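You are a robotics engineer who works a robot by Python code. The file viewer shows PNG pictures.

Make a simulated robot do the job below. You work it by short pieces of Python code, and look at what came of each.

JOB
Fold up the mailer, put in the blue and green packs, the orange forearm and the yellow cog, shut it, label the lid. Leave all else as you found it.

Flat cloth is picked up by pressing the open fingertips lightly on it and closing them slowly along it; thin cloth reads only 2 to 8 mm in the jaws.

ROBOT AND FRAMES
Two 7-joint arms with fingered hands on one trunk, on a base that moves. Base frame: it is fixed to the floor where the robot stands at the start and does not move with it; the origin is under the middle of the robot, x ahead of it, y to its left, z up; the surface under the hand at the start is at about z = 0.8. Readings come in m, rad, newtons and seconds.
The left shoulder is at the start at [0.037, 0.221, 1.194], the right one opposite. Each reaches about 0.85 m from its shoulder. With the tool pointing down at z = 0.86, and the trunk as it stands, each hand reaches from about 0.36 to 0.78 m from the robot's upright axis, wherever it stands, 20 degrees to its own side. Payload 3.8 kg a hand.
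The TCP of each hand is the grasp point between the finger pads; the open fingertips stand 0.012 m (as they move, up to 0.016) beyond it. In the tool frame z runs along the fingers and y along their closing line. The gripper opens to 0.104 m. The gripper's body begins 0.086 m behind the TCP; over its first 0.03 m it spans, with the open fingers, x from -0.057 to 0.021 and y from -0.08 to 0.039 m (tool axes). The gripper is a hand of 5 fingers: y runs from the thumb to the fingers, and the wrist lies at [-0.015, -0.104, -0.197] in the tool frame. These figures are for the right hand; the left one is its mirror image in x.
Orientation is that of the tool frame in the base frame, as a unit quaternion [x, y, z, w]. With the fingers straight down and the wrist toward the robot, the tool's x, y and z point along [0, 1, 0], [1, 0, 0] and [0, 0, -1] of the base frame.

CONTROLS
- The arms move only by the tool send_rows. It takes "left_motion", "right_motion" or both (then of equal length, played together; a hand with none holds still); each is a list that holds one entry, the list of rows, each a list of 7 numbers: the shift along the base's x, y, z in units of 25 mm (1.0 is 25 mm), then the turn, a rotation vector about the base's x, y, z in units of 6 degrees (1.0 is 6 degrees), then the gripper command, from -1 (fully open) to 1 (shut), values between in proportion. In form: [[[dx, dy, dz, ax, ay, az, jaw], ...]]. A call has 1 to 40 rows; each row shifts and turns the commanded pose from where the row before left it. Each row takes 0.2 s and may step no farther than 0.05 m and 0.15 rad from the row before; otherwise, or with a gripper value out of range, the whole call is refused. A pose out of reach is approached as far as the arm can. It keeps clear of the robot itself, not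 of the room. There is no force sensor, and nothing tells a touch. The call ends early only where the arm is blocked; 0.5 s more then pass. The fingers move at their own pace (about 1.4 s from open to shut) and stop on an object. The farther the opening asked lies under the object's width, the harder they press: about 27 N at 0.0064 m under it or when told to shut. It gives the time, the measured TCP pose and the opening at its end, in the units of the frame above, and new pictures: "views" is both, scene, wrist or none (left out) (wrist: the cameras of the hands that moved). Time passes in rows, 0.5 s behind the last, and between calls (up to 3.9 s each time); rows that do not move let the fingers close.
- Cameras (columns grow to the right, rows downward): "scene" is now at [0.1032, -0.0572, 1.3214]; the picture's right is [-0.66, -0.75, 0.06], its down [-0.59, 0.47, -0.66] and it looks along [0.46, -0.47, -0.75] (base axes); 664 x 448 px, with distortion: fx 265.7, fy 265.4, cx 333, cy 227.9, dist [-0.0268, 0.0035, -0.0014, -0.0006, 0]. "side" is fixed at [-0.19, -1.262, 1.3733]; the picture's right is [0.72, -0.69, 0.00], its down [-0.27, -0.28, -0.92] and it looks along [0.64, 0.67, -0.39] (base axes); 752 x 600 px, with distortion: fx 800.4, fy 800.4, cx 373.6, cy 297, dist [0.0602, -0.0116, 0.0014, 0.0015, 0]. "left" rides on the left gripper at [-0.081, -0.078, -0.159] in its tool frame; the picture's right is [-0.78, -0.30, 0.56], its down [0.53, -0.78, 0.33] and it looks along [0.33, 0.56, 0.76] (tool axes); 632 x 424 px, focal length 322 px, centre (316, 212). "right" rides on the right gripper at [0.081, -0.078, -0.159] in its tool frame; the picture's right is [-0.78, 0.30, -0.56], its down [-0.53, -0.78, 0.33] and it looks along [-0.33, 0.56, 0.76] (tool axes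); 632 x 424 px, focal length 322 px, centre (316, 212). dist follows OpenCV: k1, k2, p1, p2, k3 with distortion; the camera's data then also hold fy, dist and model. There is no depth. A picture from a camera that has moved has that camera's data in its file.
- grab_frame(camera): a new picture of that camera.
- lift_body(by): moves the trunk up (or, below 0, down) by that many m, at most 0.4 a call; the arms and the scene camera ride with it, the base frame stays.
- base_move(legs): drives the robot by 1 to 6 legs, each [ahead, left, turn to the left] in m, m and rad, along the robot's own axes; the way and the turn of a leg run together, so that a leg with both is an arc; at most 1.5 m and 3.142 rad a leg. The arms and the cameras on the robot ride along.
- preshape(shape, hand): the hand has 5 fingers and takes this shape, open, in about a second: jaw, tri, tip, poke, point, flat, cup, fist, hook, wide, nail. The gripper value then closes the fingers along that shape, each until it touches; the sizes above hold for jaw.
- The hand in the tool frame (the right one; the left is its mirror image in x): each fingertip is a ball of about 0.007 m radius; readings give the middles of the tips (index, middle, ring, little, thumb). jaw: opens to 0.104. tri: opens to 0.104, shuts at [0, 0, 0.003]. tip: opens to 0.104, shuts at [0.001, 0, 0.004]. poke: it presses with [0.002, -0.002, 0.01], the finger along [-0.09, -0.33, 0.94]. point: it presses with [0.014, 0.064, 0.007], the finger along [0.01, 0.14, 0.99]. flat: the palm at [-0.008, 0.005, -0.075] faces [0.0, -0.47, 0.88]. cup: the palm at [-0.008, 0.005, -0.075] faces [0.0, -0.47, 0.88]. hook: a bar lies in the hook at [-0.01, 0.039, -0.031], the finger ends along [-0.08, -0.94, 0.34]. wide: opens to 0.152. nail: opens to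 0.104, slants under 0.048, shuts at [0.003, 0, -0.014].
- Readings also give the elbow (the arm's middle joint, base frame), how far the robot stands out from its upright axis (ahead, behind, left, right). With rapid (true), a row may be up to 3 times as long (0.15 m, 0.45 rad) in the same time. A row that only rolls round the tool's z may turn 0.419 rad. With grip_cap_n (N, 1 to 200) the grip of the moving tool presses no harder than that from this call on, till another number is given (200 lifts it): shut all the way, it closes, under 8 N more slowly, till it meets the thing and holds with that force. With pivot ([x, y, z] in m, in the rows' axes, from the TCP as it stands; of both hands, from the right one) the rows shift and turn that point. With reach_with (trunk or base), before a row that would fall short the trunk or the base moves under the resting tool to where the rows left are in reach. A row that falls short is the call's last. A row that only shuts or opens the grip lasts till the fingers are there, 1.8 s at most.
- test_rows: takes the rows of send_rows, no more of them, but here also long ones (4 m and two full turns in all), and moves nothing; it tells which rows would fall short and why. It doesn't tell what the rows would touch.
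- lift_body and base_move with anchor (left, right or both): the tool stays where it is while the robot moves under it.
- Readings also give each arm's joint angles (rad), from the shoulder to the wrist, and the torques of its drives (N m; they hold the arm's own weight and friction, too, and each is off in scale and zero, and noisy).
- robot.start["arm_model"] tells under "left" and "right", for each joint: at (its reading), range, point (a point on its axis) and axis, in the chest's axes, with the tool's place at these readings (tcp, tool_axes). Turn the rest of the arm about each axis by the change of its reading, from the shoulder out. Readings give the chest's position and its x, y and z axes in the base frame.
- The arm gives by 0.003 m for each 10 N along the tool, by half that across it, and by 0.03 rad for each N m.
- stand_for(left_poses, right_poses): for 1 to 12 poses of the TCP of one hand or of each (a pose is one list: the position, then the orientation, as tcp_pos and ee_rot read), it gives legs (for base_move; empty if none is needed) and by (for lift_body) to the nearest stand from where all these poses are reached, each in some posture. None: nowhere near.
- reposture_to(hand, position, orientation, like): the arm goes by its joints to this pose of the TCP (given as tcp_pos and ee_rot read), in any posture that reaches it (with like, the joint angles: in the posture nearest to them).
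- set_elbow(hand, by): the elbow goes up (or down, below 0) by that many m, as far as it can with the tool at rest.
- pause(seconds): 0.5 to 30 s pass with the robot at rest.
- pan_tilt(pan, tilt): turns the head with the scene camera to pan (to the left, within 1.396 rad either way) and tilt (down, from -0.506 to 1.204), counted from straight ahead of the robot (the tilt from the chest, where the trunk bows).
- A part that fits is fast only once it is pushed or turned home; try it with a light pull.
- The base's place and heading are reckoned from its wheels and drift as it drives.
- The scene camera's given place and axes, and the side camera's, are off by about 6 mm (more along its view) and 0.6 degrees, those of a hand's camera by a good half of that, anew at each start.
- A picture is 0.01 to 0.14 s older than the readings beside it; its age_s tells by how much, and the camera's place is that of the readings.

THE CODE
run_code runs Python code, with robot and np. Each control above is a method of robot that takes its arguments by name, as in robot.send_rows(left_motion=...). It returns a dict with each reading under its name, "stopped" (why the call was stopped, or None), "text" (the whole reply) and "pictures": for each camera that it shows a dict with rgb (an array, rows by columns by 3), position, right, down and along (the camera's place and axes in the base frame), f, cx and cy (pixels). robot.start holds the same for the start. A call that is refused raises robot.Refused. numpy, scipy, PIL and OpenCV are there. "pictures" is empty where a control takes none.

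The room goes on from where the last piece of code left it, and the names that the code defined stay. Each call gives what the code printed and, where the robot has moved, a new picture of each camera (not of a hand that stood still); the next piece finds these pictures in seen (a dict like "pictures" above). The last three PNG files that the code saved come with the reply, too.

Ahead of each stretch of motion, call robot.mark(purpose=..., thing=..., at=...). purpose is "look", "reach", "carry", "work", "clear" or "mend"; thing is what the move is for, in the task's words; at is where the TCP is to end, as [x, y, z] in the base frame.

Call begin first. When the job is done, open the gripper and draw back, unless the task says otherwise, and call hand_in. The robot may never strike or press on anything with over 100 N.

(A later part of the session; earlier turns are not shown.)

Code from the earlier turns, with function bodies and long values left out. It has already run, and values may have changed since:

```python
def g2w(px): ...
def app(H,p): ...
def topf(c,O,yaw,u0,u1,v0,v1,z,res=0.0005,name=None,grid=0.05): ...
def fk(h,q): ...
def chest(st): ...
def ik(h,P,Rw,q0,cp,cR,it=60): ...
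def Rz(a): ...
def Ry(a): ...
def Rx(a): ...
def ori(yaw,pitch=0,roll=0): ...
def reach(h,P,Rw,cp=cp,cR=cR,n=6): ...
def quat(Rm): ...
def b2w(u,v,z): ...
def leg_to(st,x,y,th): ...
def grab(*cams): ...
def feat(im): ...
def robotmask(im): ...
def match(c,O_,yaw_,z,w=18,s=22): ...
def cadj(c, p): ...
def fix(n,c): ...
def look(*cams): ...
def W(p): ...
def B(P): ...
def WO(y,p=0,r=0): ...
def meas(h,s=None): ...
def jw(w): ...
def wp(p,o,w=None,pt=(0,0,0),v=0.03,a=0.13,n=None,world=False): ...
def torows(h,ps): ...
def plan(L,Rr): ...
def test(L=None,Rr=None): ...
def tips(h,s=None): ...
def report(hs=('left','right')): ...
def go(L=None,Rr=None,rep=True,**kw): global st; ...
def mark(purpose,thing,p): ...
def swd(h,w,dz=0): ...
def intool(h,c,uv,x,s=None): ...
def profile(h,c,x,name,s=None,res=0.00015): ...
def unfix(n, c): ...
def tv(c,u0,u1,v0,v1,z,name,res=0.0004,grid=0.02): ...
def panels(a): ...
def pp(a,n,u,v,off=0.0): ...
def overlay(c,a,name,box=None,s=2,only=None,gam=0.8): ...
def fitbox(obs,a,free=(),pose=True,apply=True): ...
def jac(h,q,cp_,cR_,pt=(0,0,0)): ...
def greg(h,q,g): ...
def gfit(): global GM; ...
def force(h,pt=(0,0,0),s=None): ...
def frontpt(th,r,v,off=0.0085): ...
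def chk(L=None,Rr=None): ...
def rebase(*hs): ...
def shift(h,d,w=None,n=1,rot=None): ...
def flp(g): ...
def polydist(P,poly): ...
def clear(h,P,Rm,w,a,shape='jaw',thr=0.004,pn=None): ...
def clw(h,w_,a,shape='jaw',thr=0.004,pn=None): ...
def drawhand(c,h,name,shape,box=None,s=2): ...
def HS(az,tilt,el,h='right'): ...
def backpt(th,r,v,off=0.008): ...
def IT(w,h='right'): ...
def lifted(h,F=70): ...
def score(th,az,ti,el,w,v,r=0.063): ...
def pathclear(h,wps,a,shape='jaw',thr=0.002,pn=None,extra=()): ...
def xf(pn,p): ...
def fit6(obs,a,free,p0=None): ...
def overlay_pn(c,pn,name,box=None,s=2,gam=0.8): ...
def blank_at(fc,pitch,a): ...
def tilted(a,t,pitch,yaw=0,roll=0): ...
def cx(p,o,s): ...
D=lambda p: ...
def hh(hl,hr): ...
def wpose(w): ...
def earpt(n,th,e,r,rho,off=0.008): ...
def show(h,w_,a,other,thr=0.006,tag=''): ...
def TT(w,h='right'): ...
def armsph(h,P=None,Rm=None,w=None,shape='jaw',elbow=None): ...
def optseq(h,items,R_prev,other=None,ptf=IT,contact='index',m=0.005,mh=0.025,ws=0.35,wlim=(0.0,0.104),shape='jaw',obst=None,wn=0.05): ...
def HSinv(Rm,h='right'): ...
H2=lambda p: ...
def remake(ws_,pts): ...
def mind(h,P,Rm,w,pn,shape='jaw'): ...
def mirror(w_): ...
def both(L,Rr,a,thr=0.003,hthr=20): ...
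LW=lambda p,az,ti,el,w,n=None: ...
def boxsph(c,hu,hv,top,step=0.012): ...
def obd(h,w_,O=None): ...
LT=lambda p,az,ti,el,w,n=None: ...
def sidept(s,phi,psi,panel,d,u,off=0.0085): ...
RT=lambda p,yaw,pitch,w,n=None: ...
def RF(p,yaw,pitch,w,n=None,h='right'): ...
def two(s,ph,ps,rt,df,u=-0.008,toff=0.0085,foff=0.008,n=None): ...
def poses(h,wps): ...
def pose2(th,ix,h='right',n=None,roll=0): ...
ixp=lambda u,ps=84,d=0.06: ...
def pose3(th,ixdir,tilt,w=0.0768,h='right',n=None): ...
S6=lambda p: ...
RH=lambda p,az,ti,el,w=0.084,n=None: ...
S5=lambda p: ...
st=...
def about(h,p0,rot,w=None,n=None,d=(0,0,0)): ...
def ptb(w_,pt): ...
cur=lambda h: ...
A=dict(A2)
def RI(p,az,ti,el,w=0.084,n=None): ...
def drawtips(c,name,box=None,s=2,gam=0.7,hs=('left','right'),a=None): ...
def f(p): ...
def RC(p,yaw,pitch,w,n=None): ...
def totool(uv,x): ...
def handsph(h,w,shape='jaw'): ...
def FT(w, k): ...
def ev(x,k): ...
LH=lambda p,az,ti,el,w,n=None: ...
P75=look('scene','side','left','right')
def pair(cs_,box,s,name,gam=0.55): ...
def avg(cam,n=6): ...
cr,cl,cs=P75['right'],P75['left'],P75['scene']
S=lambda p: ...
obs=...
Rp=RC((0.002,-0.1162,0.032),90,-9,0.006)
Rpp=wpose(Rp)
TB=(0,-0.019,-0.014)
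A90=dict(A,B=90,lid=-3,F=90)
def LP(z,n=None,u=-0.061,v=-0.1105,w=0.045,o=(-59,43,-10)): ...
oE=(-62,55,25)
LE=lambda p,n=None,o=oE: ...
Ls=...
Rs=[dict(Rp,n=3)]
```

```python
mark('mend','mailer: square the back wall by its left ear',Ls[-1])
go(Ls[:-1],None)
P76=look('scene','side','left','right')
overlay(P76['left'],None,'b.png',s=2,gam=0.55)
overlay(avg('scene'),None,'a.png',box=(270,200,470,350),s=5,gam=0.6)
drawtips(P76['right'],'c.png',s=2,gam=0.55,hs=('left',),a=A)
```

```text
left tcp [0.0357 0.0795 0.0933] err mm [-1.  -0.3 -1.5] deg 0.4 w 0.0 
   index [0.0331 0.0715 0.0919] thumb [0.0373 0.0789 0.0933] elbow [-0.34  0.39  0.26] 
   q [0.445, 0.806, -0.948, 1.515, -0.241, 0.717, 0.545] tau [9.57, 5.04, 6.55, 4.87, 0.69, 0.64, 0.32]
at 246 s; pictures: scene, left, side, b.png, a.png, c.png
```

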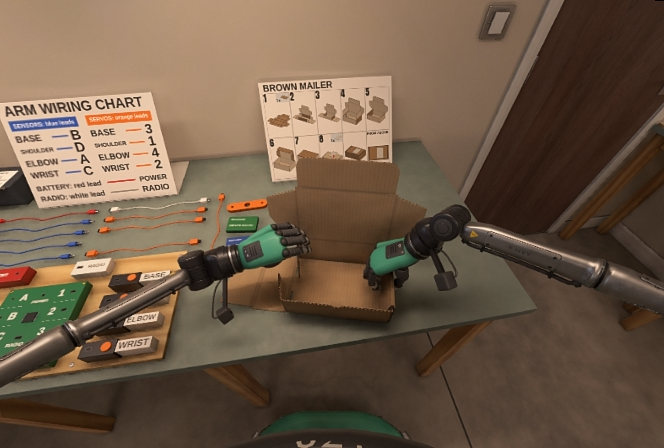

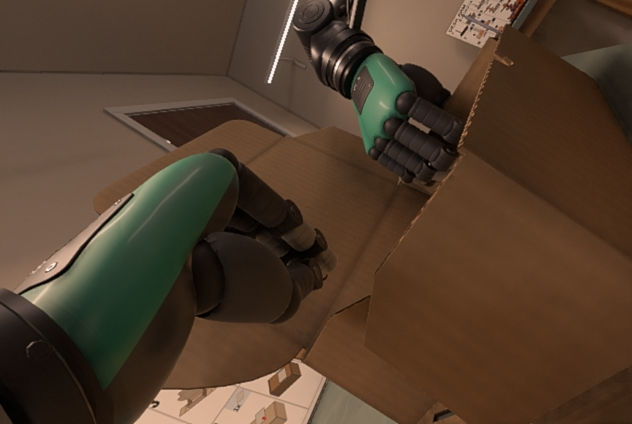

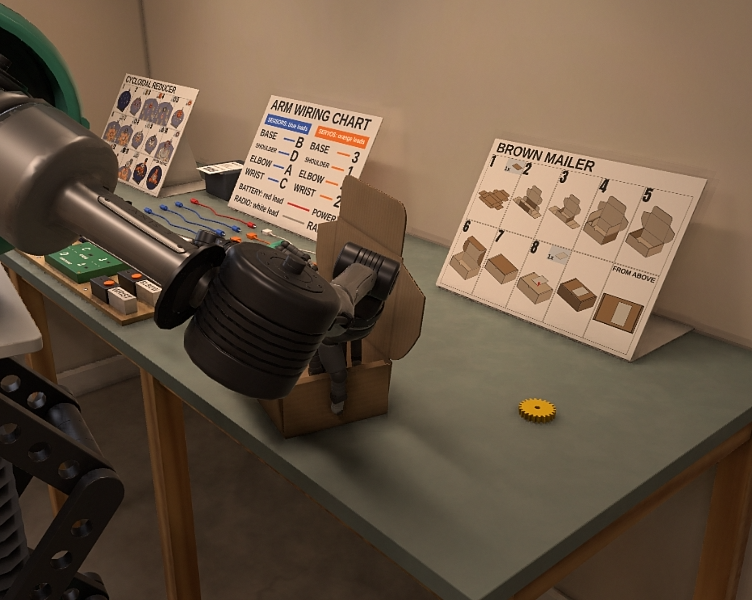

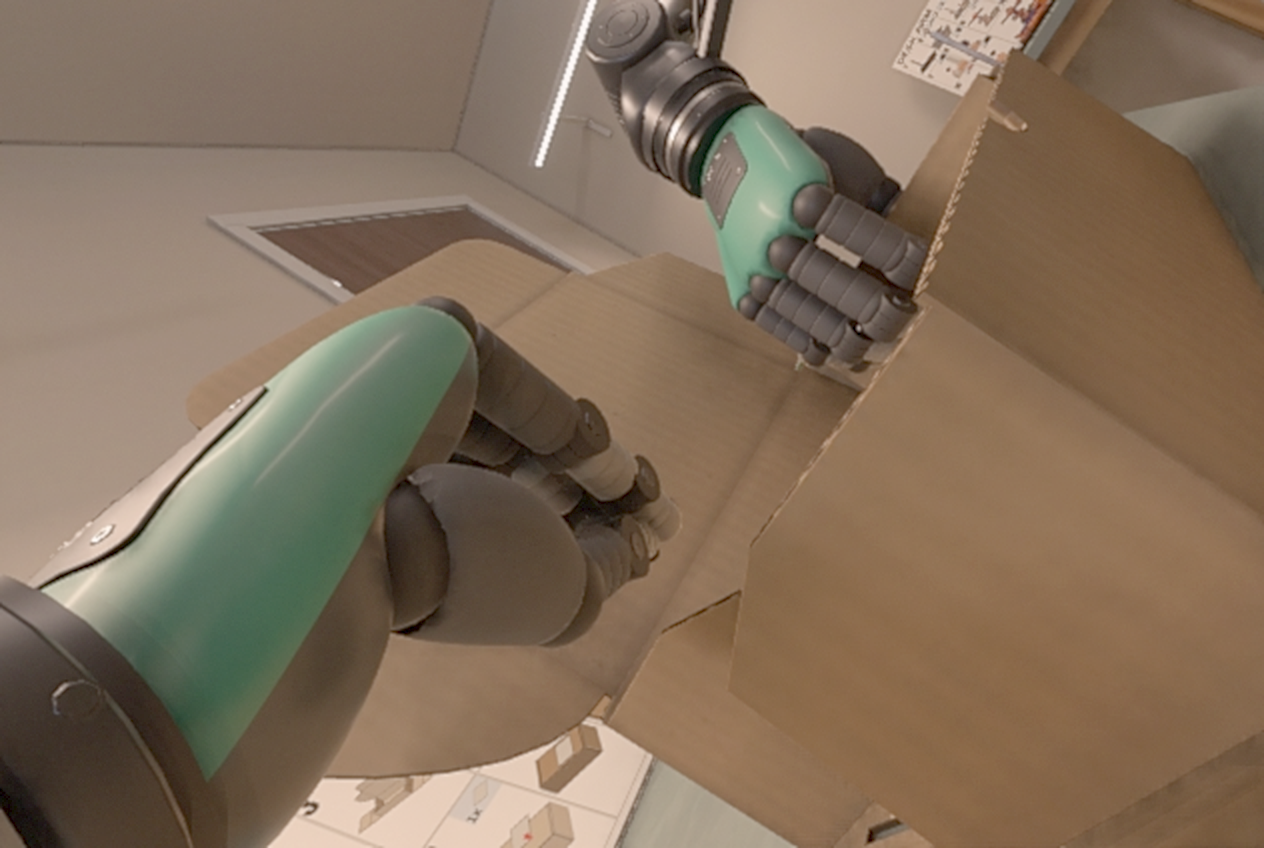

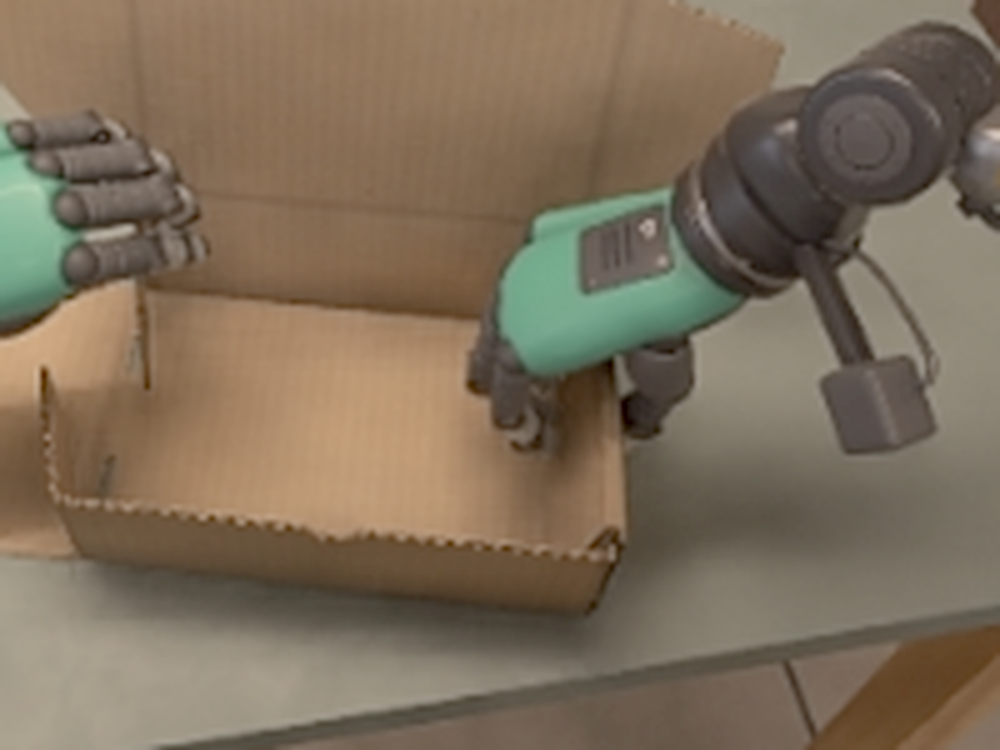

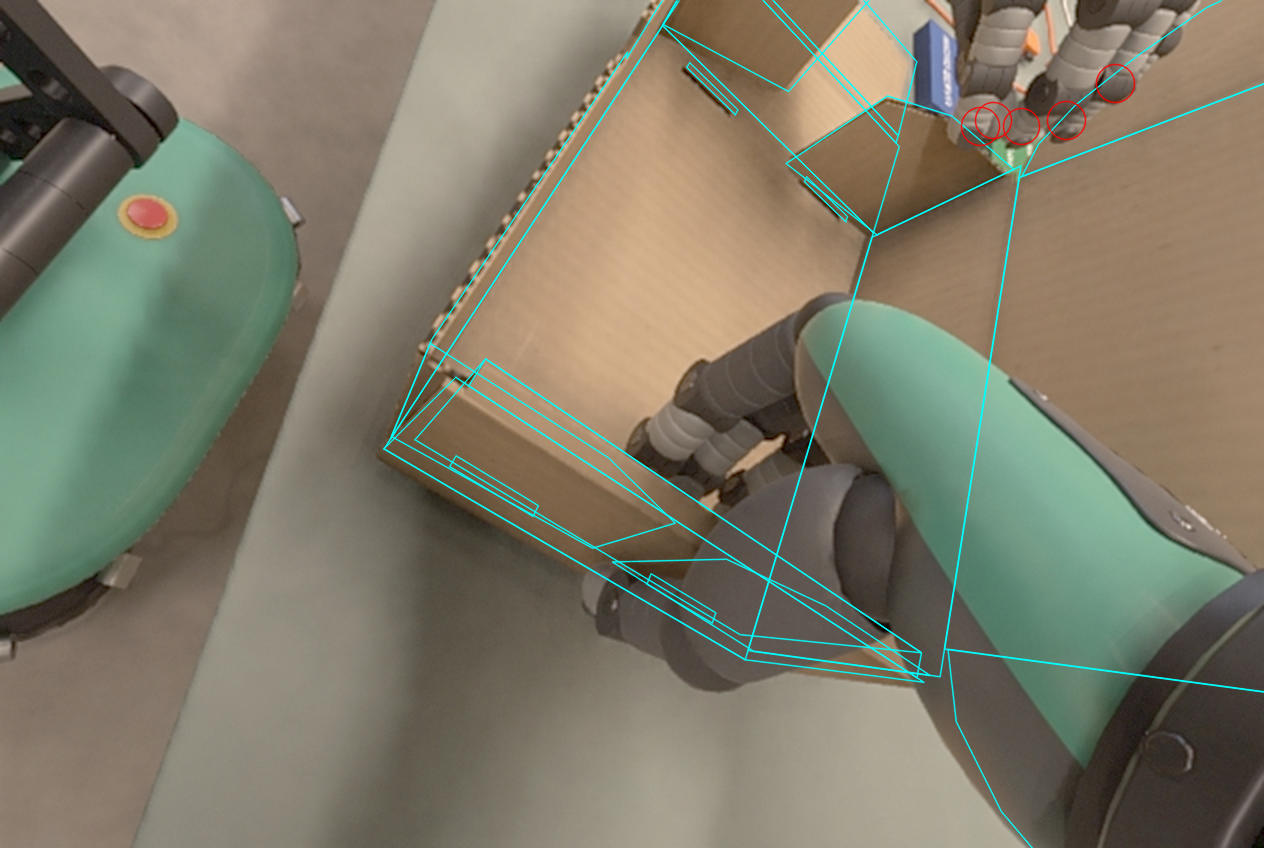

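```python
go([Ls[-1],4],[3,dict(Rp,n=3),1])
print(force('left'),force('right'))
P77=look('scene','side','left','right')
overlay(P77['left'],None,'b.png',s=2,gam=0.55)
overlay(avg('scene'),dict(A,B=90,lid=0),'a.png',box=(250,150,470,350),s=4.5,gam=0.6)
overlay(P77['right'],None,'c.png',s=2,gam=0.55)
```

```text
left tcp [0.0338 0.0798 0.0807] err mm [-0.9 -0.2 -0.6] deg 0.7 w 0.0 
   index [0.0297 0.0746 0.0765] thumb [0.0333 0.0774 0.0849] elbow [-0.34  0.39  0.25] 
   q [0.431, 0.784, -0.948, 1.475, -0.241, 0.742, 0.518] tau [9.96, 4.74, 6.19, 4.92, 0.68, 0.79, 0.23]
right tcp [ 0.0024 -0.1156  0.0324] err mm [0.4 0.6 0.4] deg 0.4 w 0.012 
   index [-0.005  -0.104   0.0278] thumb [ 0.0022 -0.1235  0.0323] elbow [-0.19 -0.44  0.32] 
   q [0.888, 0.867, -1.278, 1.735, -1.737, 0.988, 2.398] tau [12.65, 3.58, 5.21, 1.21, 0.29, -0.57, 0.12]
(array([0.4, 0.3, 0.7]), array([ 0.79,  0.29, -0.41,  0.04, -0.05,  0.01, -0.01])) (array([-0.8, -0.9,  2.1]), array([ 1.28,  0.04, -0.9 , -0.46,  0.06, -0.04,  0.12]))
at 248 s; pictures: scene, right, left, side, b.png, a.png, c.png
```

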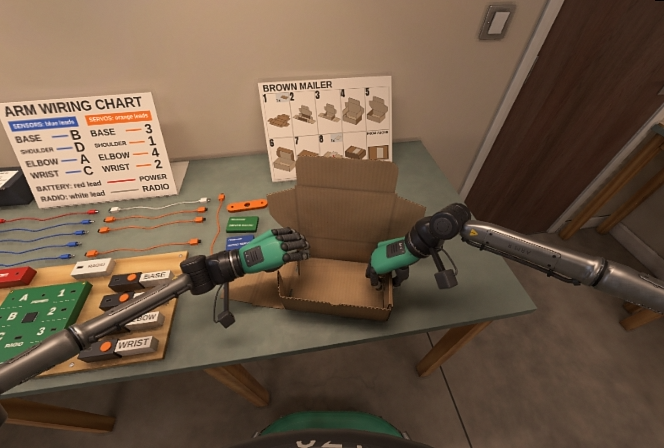

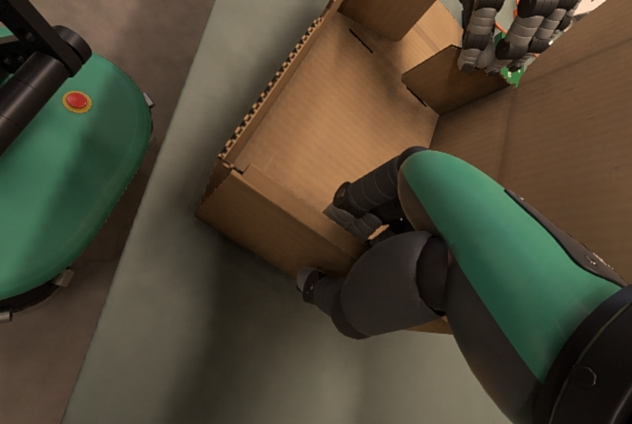

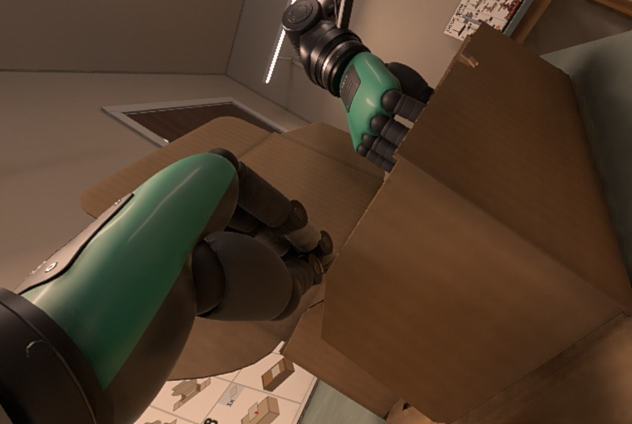

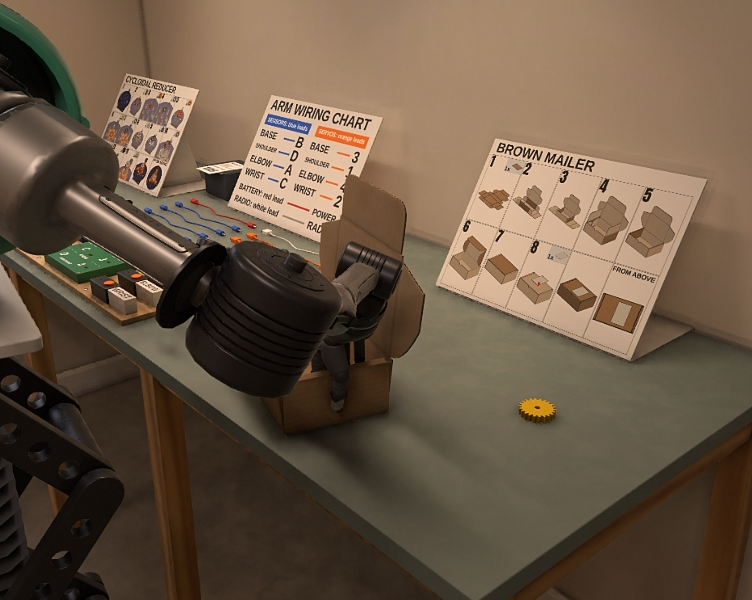

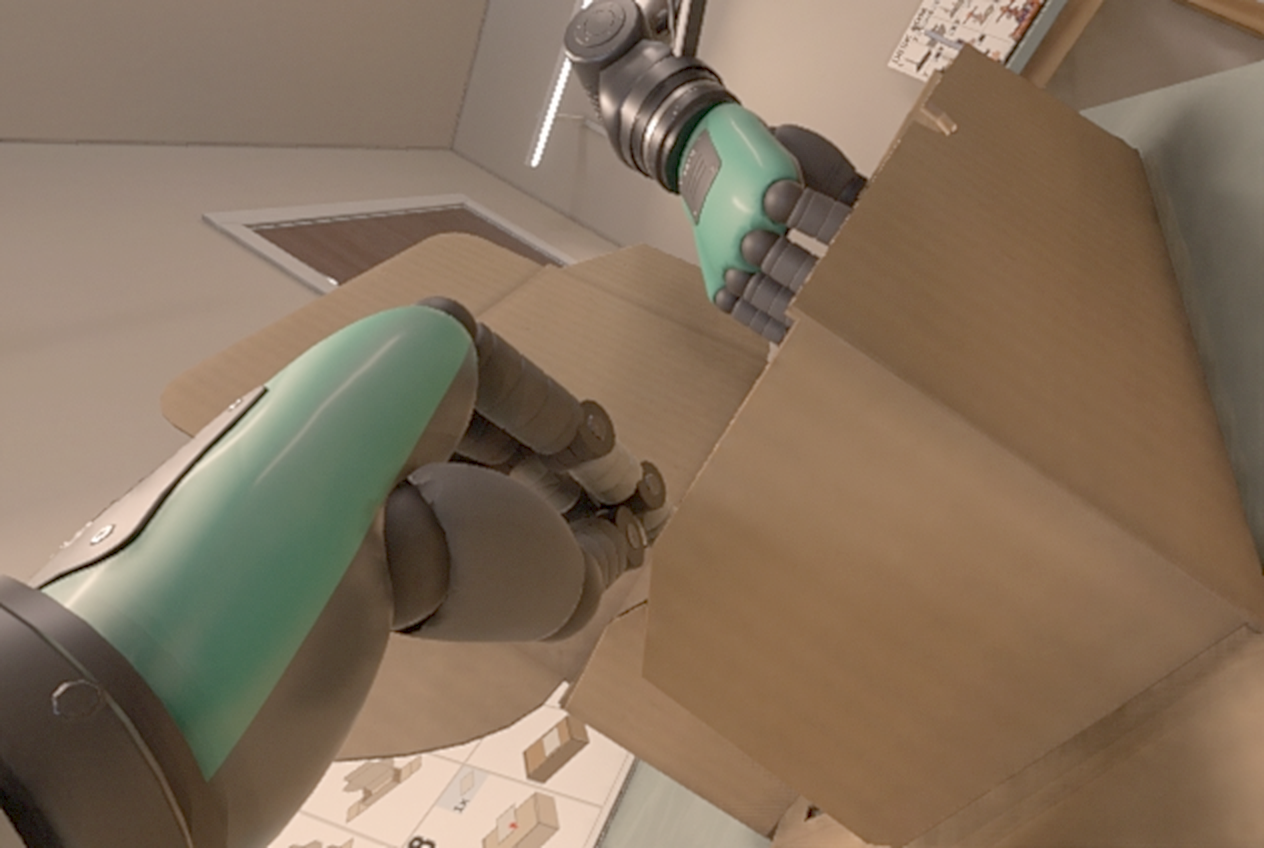

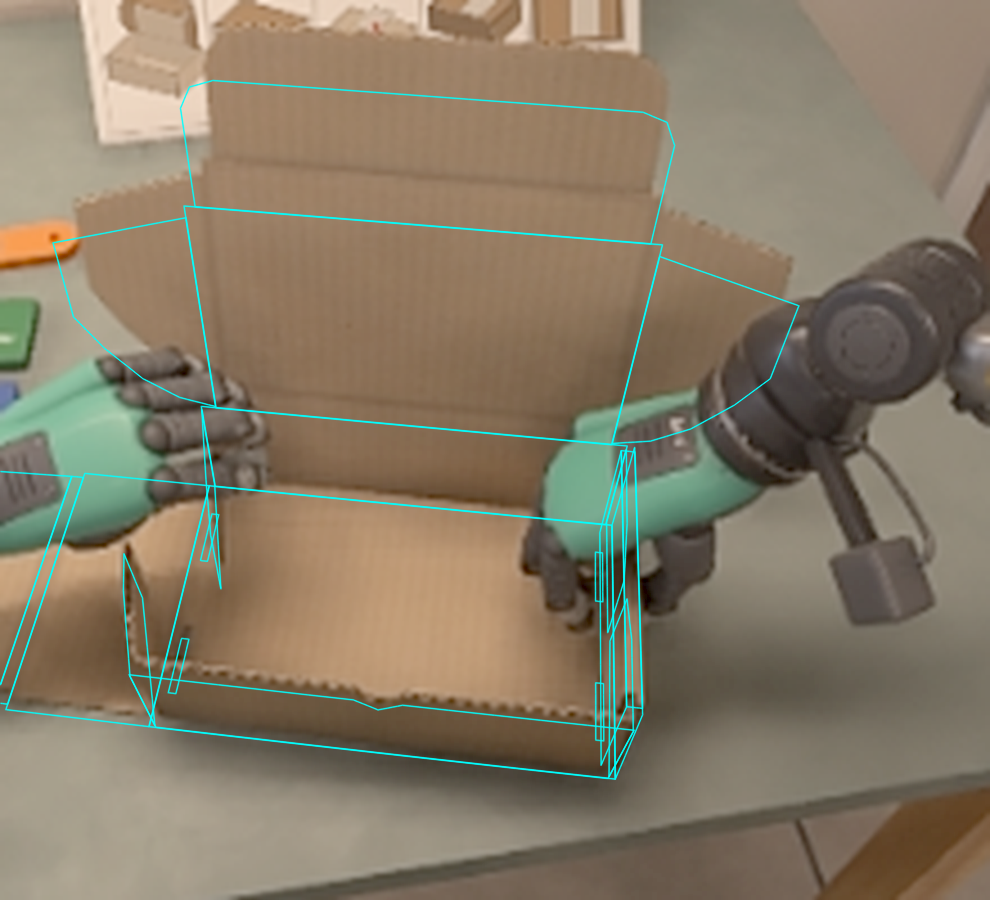

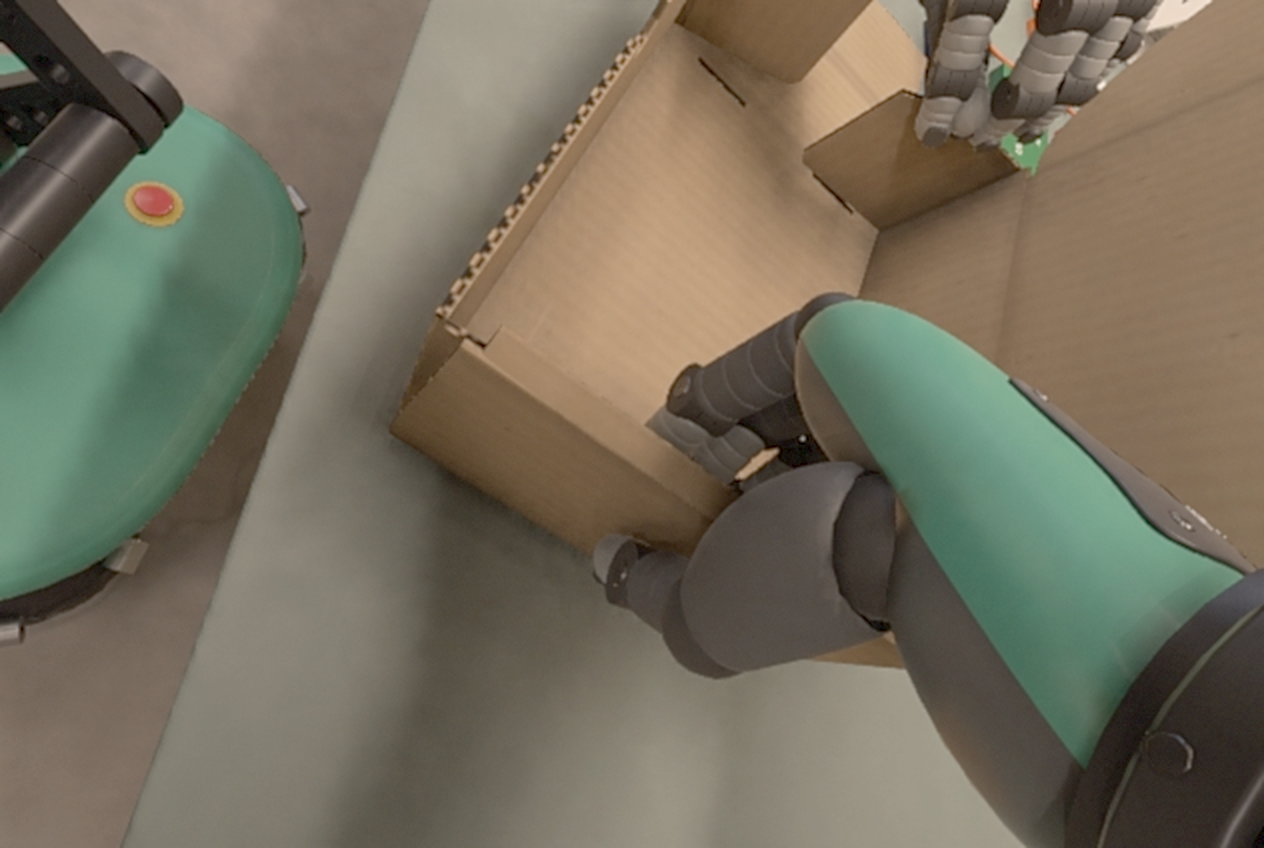

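```python
cr,cl,cs=P77['right'],P77['left'],P77['scene']
overlay(avg('scene'),None,'a.png',box=(210,150,440,340),s=5,gam=0.7)
print(B(cl['position']), tips('left'))
```

```text
[-0.1219  0.1939  0.0719] [[0.0297 0.0746 0.0765]
 [0.0453 0.0803 0.0863]
 [0.0558 0.0883 0.0948]
 [0.0603 0.1017 0.1082]
 [0.0333 0.0774 0.0849]]
at 248 s; pictures: a.png
```

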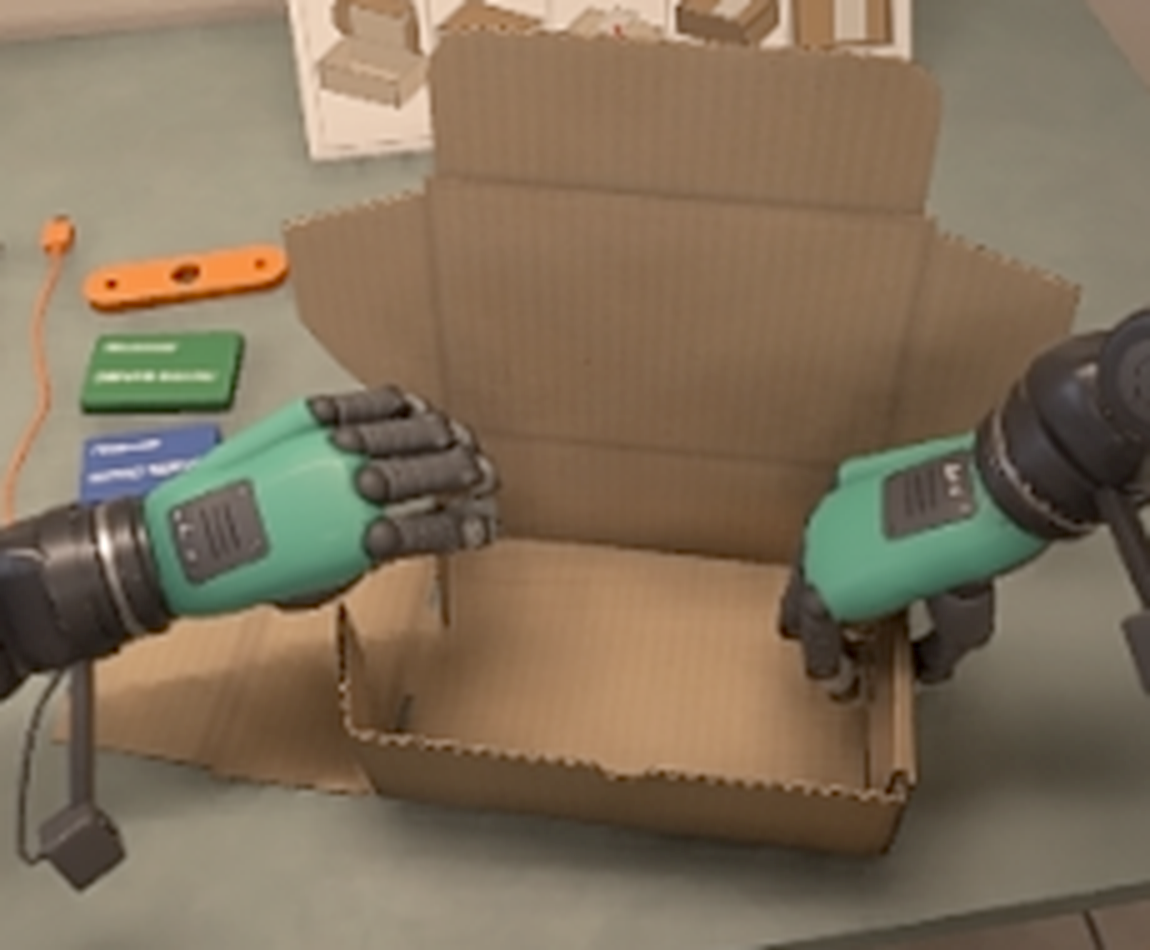

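```python
obs=[(cr,H2((469,339)),'oR',-.074,-.191),(cr,H2((391,430)),'base',-.074,-.1175),(cr,H2((443,314)),'F',-.149,-.113),(cr,H2((878,231)),'base',.073,.112),(cr,H2((1026,173)),'B',.149,.109),(cr,H2((903,90)),'eBL',.131,.183),(cr,H2((803,156)),'eBL',.077,.183),(cr,H2((700,58)),'base',-.055,.109),(cr,H2((745,105)),'base',-.024,.109),
(cl,H2((966,45)),'F',-.149,-.113),(cl,H2((1138,149)),'base',-.074,-.1165),(cl,H2((790,311)),'F',-.149,.113),(cl,H2((1250,628)),'base',-.074,.114),(cl,H2((549,265)),'lid',.293,-.105),(cl,H2((604,624)),'eBL',.143,.157),(cl,H2((563,704)),'eBL',.146,.113),(cl,H2((643,673)),'eFL',-.131,.183),
(cs,S((885,853)),'base',-.074,-.1165),(cs,S((411,695)),'base',-.024,.109),(cs,S((934,216)),'lid',.293,-.105),(cs,S((426,178)),'lid',.293,.105),(cs,S((447,626)),'eBL',.077,.183),(cs,S((53,741)),'iL',-.068,.272),(cs,S((349,731)),'F',-.149,.113),(cs,S((377,793)),'base',-.074,.1165)]
fit6(obs,A,('F','B','lid','eBL','eFL','oR'))
fitbox(obs,A,free=('F','B','lid','eBL','eFL','oR'))
report(); print(panels(A)['eBL'].round(4))
```

```text
t [ 0.0046 -0.0015  0.0029] rot [-0.8 -0.3 -0.9] {'F': 84.6, 'B': 84.0, 'lid': -2.1, 'eBL': 102.5, 'eFL': 70.9, 'oR': 93.0} res [0.6 5.3 3.5 2.8 3.9 1.5 2.1 1.9 2.  3.2 3.  5.5 6.3 0.2 2.1 0.7 2.3 0.6 0.3 0.2 1.  1.6 0.5 0.9 1.6]
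shift [ 0.0049 -0.0009] turn -0.9 {'F': np.float64(84.2), 'B': np.float64(83.6), 'lid': np.float64(-0.9), 'eBL': np.float64(101.8), 'eFL': np.float64(70.9), 'oR': np.float64(94.9)} res [ 1.9  6.   8.6  3.4  3.6  0.7  2.4  2.7  2.7  2.1  3.   2.  11.7  4.2  4.   3.8  0.9  1.2  0.5  1.7  0.4  1.9  1.   0.8  1.8]
left tcp [0.0276 0.0811 0.0807] err mm [-0.9 -0.2 -0.6] deg 0.7 w 0.0 
   index [0.0236 0.0758 0.0765] thumb [0.0272 0.0787 0.0849] elbow [-0.35  0.38  0.25] 
   q [0.431, 0.784, -0.948, 1.475, -0.241, 0.742, 0.518] tau [9.96, 4.74, 6.19, 4.92, 0.68, 0.79, 0.23]
right tcp [-0.0007 -0.1147  0.0324] err mm [0.4 0.6 0.4] deg 0.4 w 0.012 
   index [-0.0083 -0.1033  0.0278] thumb [-0.0007 -0.1227  0.0323] elbow [-0.18 -0.44  0.32] 
   q [0.888, 0.867, -1.278, 1.735, -1.737, 0.988, 2.398] tau [12.65, 3.58, 5.21, 1.21, 0.29, -0.57, 0.12]
[[0.0743 0.113  0.004 ]
 [0.0062 0.0987 0.0116]
 [0.0123 0.0987 0.0653]
 [0.0389 0.104  0.0744]
 [0.082  0.113  0.0725]]
at 248 s; pictures: none, as the robot has not moved
```

```python
Lw=shift('left',(0.005,0.002,-0.0105),w=0,n=4); Rw=shift('right',(0,0,-0.005),w=0.006,n=3)
show('left',Lw,dict(A,B=90),wpose(Rw),thr=0.012)
mark('mend','mailer: square the back wall by its left ear',Lw)
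go([Lw,1],[Rw])
print(force('left'),force('right'))
P78=look('scene','side','left','right')
overlay(P78['left'],None,'b.png',s=2,gam=0.55)
overlay(avg('scene'),dict(A,B=90,lid=0),'a.png',box=(250,150,470,350),s=4.5,gam=0.6)
overlay(P78['right'],None,'c.png',s=2,gam=0.55)
```

```text
[0.034 0.083 0.071] 0.511 (124, 'index', 'little') {'lid:ring_tip': 10, 'lid:little': 10, 'lid:little_tip': 6, 'eFL:thumb': 2, 'eBL:thumb': -9, 'eBL:thumb_tip': 3, 'flL:little': 10, 'flL:little_tip': 6}
left tcp [0.0326 0.0832 0.0701] err mm [-0.9 -0.  -0.7] deg 0.6 w 0.0 
   index [0.0299 0.0791 0.0655] thumb [0.0314 0.0812 0.0773] elbow [-0.35  0.38  0.25] 
   q [0.442, 0.754, -0.951, 1.412, -0.246, 0.773, 0.508] tau [9.82, 5.17, 6.02, 5.03, 0.75, 0.75, 0.23]
right tcp [-0.0007 -0.1144  0.0297] err mm [0.4 0.9 2.7] deg 0.4 w 0.0122 
   index [-0.0063 -0.1033  0.0251] thumb [-0.0007 -0.1223  0.0296] elbow [-0.19 -0.44  0.32] 
   q [0.885, 0.86, -1.279, 1.723, -1.737, 0.984, 2.389] tau [11.41, 3.12, 4.25, 0.87, 0.13, -0.79, 0.04]
(array([ 0.9, -0.5,  0.6]), array([ 0.51,  0.52, -0.49,  0.37,  0.01, -0.05, -0.01])) (array([-1.7, -2.6,  6.4]), array([ 1.17,  0.15, -0.88, -0.33,  0.06, -0.05,  0.08]))
at 250 s; pictures: scene, left, side, b.png, a.png, c.png
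```

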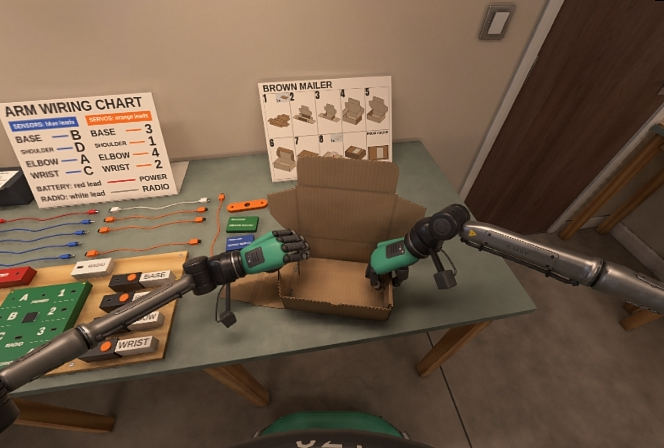

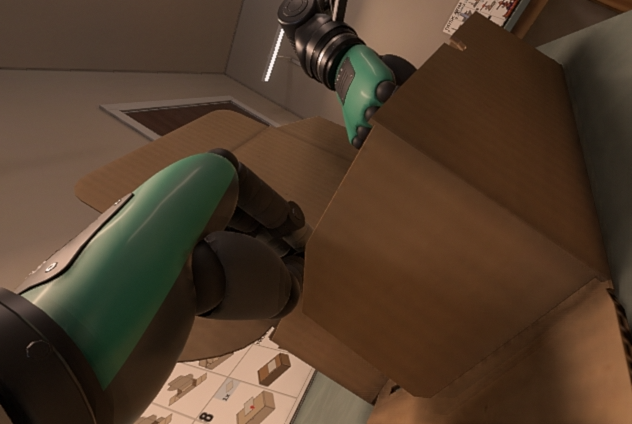

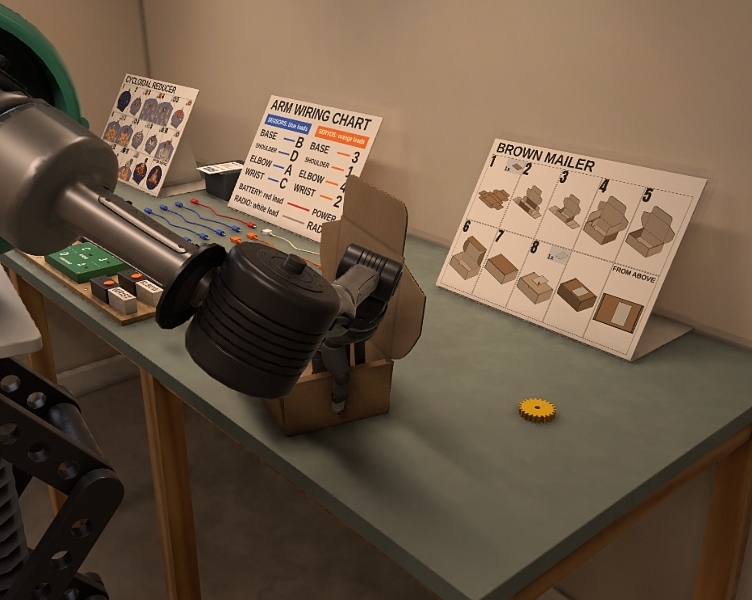

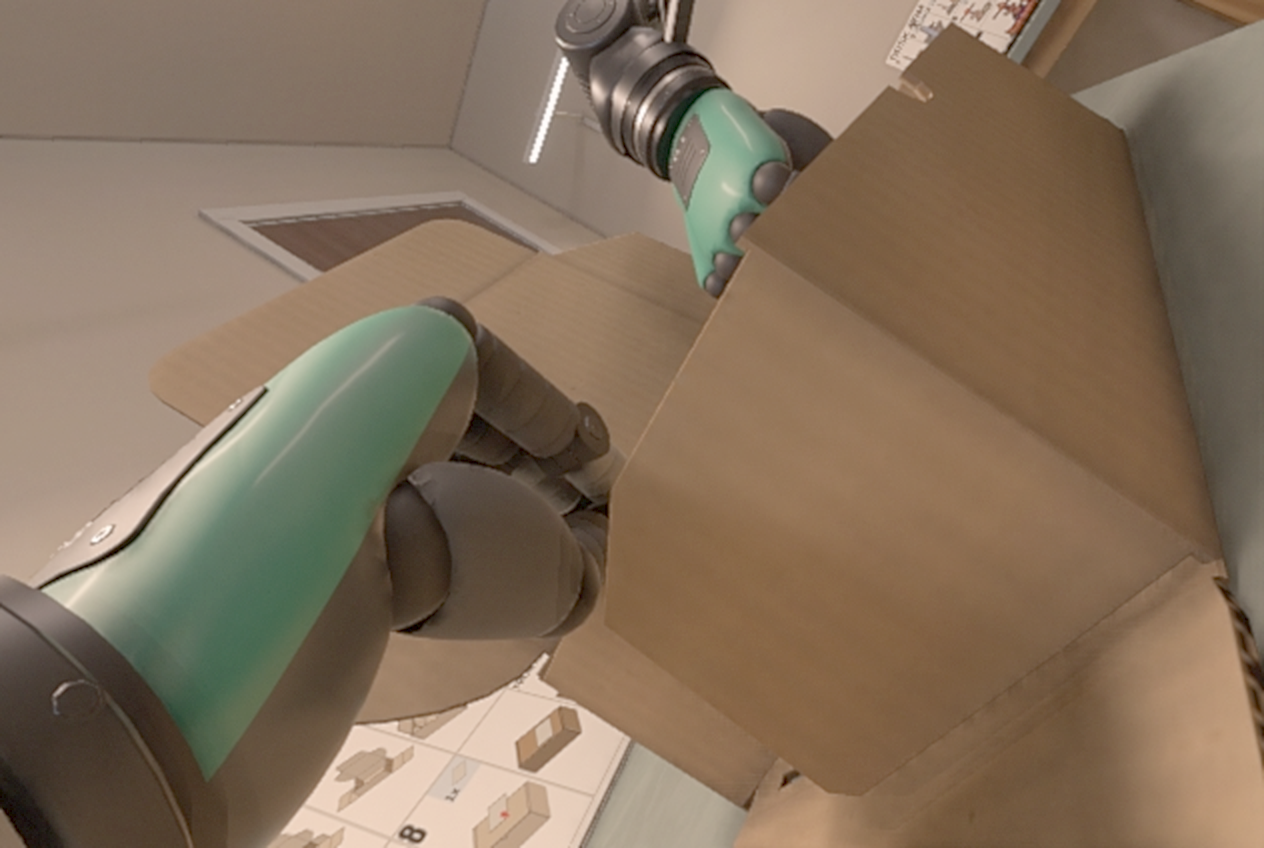

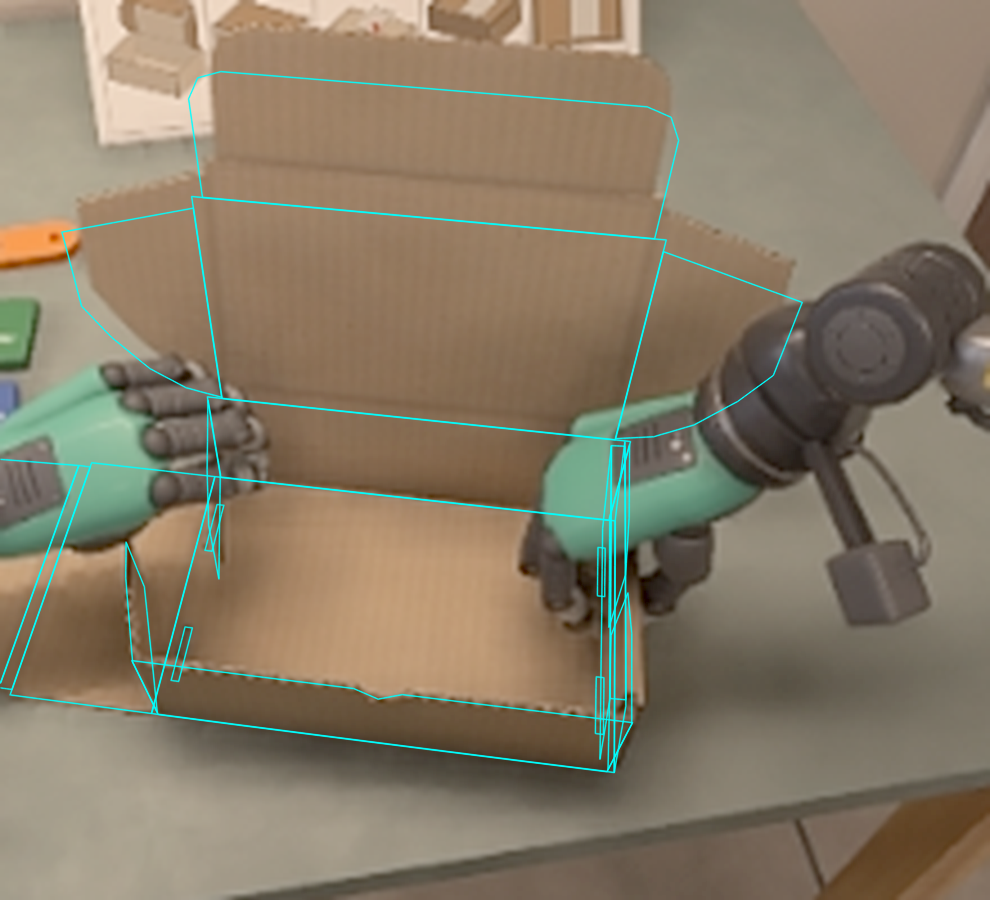

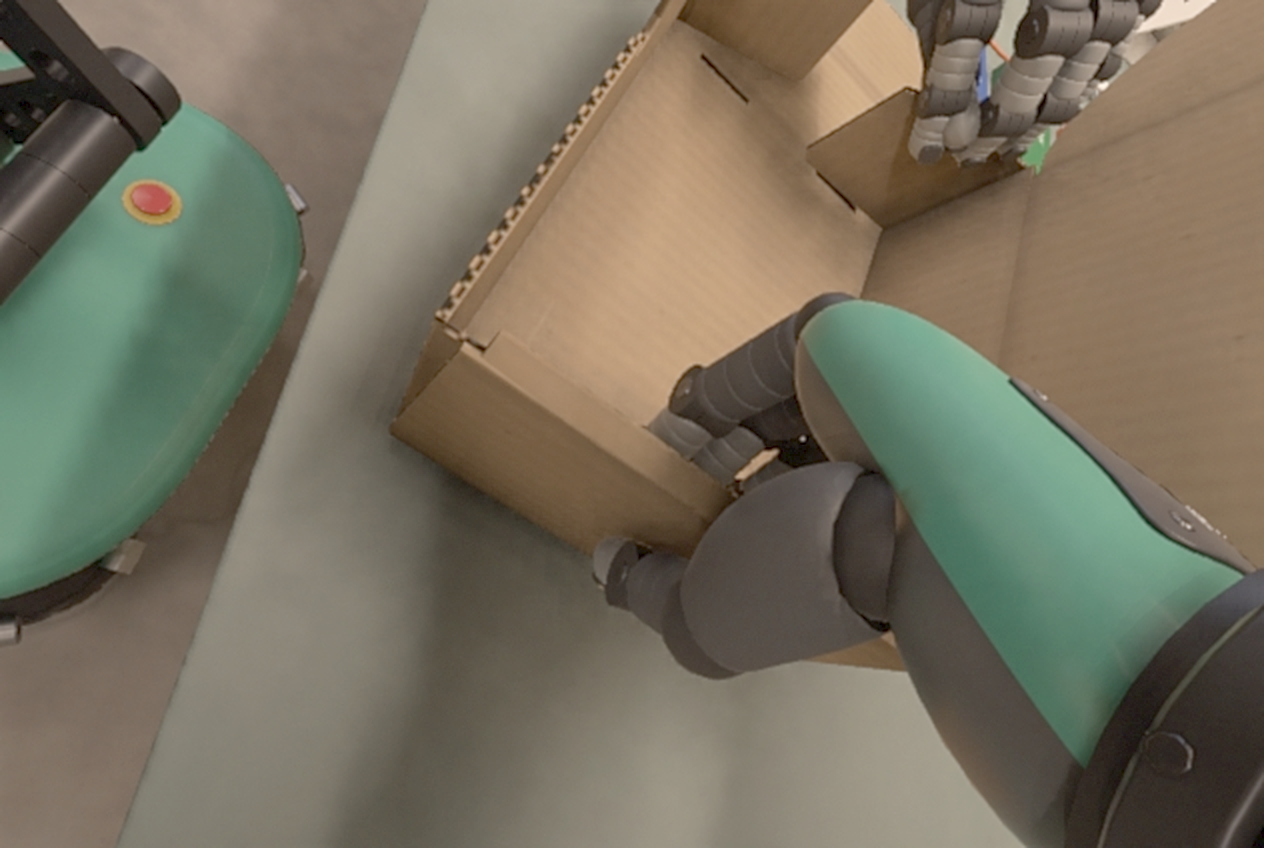

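```python
print(st['left_fingertips'])
Lw=shift('left',(0,0,0.004),w=0.01,n=2)
go([Lw,3],None)
print(force('left'),force('right')); print(st['left_fingertips'])
P79=look('scene','side','left','right')
overlay(P79['left'],None,'b.png',s=2,gam=0.55)
overlay(avg('scene'),dict(A,B=90,lid=0,oR=90),'a.png',box=(250,150,470,350),s=4.5,gam=0.6)
```

```text
[[-0.0059, -0.0005, 0.0033], [0.0106, 0.0021, 0.0039], [0.0272, 0.0039, 0.0005], [0.0421, 0.0045, -0.012], [0.0012, 0.0067, -0.0033]]
left tcp [0.0332 0.0831 0.0736] err mm [-0.3 -0.1 -1.2] deg 0.6 w 0.0055 
   index [0.0291 0.0785 0.0716] thumb [0.0311 0.0805 0.0822] elbow [-0.35  0.38  0.25] 
   q [0.443, 0.761, -0.951, 1.428, -0.246, 0.764, 0.517] tau [10.04, 4.02, 6.33, 4.54, 0.76, 0.79, 0.25]
(array([-0. ,  0.6,  0.8]), array([ 0.52, -0.1 , -0.23, -0.36, -0.  ,  0.04,  0.02])) (array([-1.7, -2.5,  6.3]), array([ 1.09,  0.24, -0.86, -0.2 ,  0.05, -0.05,  0.08]))
[[-0.0061, 0.0018, 0.0013], [0.0121, 0.0073, 0.0022], [0.0287, 0.0127, 0.0004], [0.0423, 0.0148, -0.0121], [0.0009, 0.0081, -0.0042]]
at 251 s; pictures: scene, left, side, b.png, a.png
```

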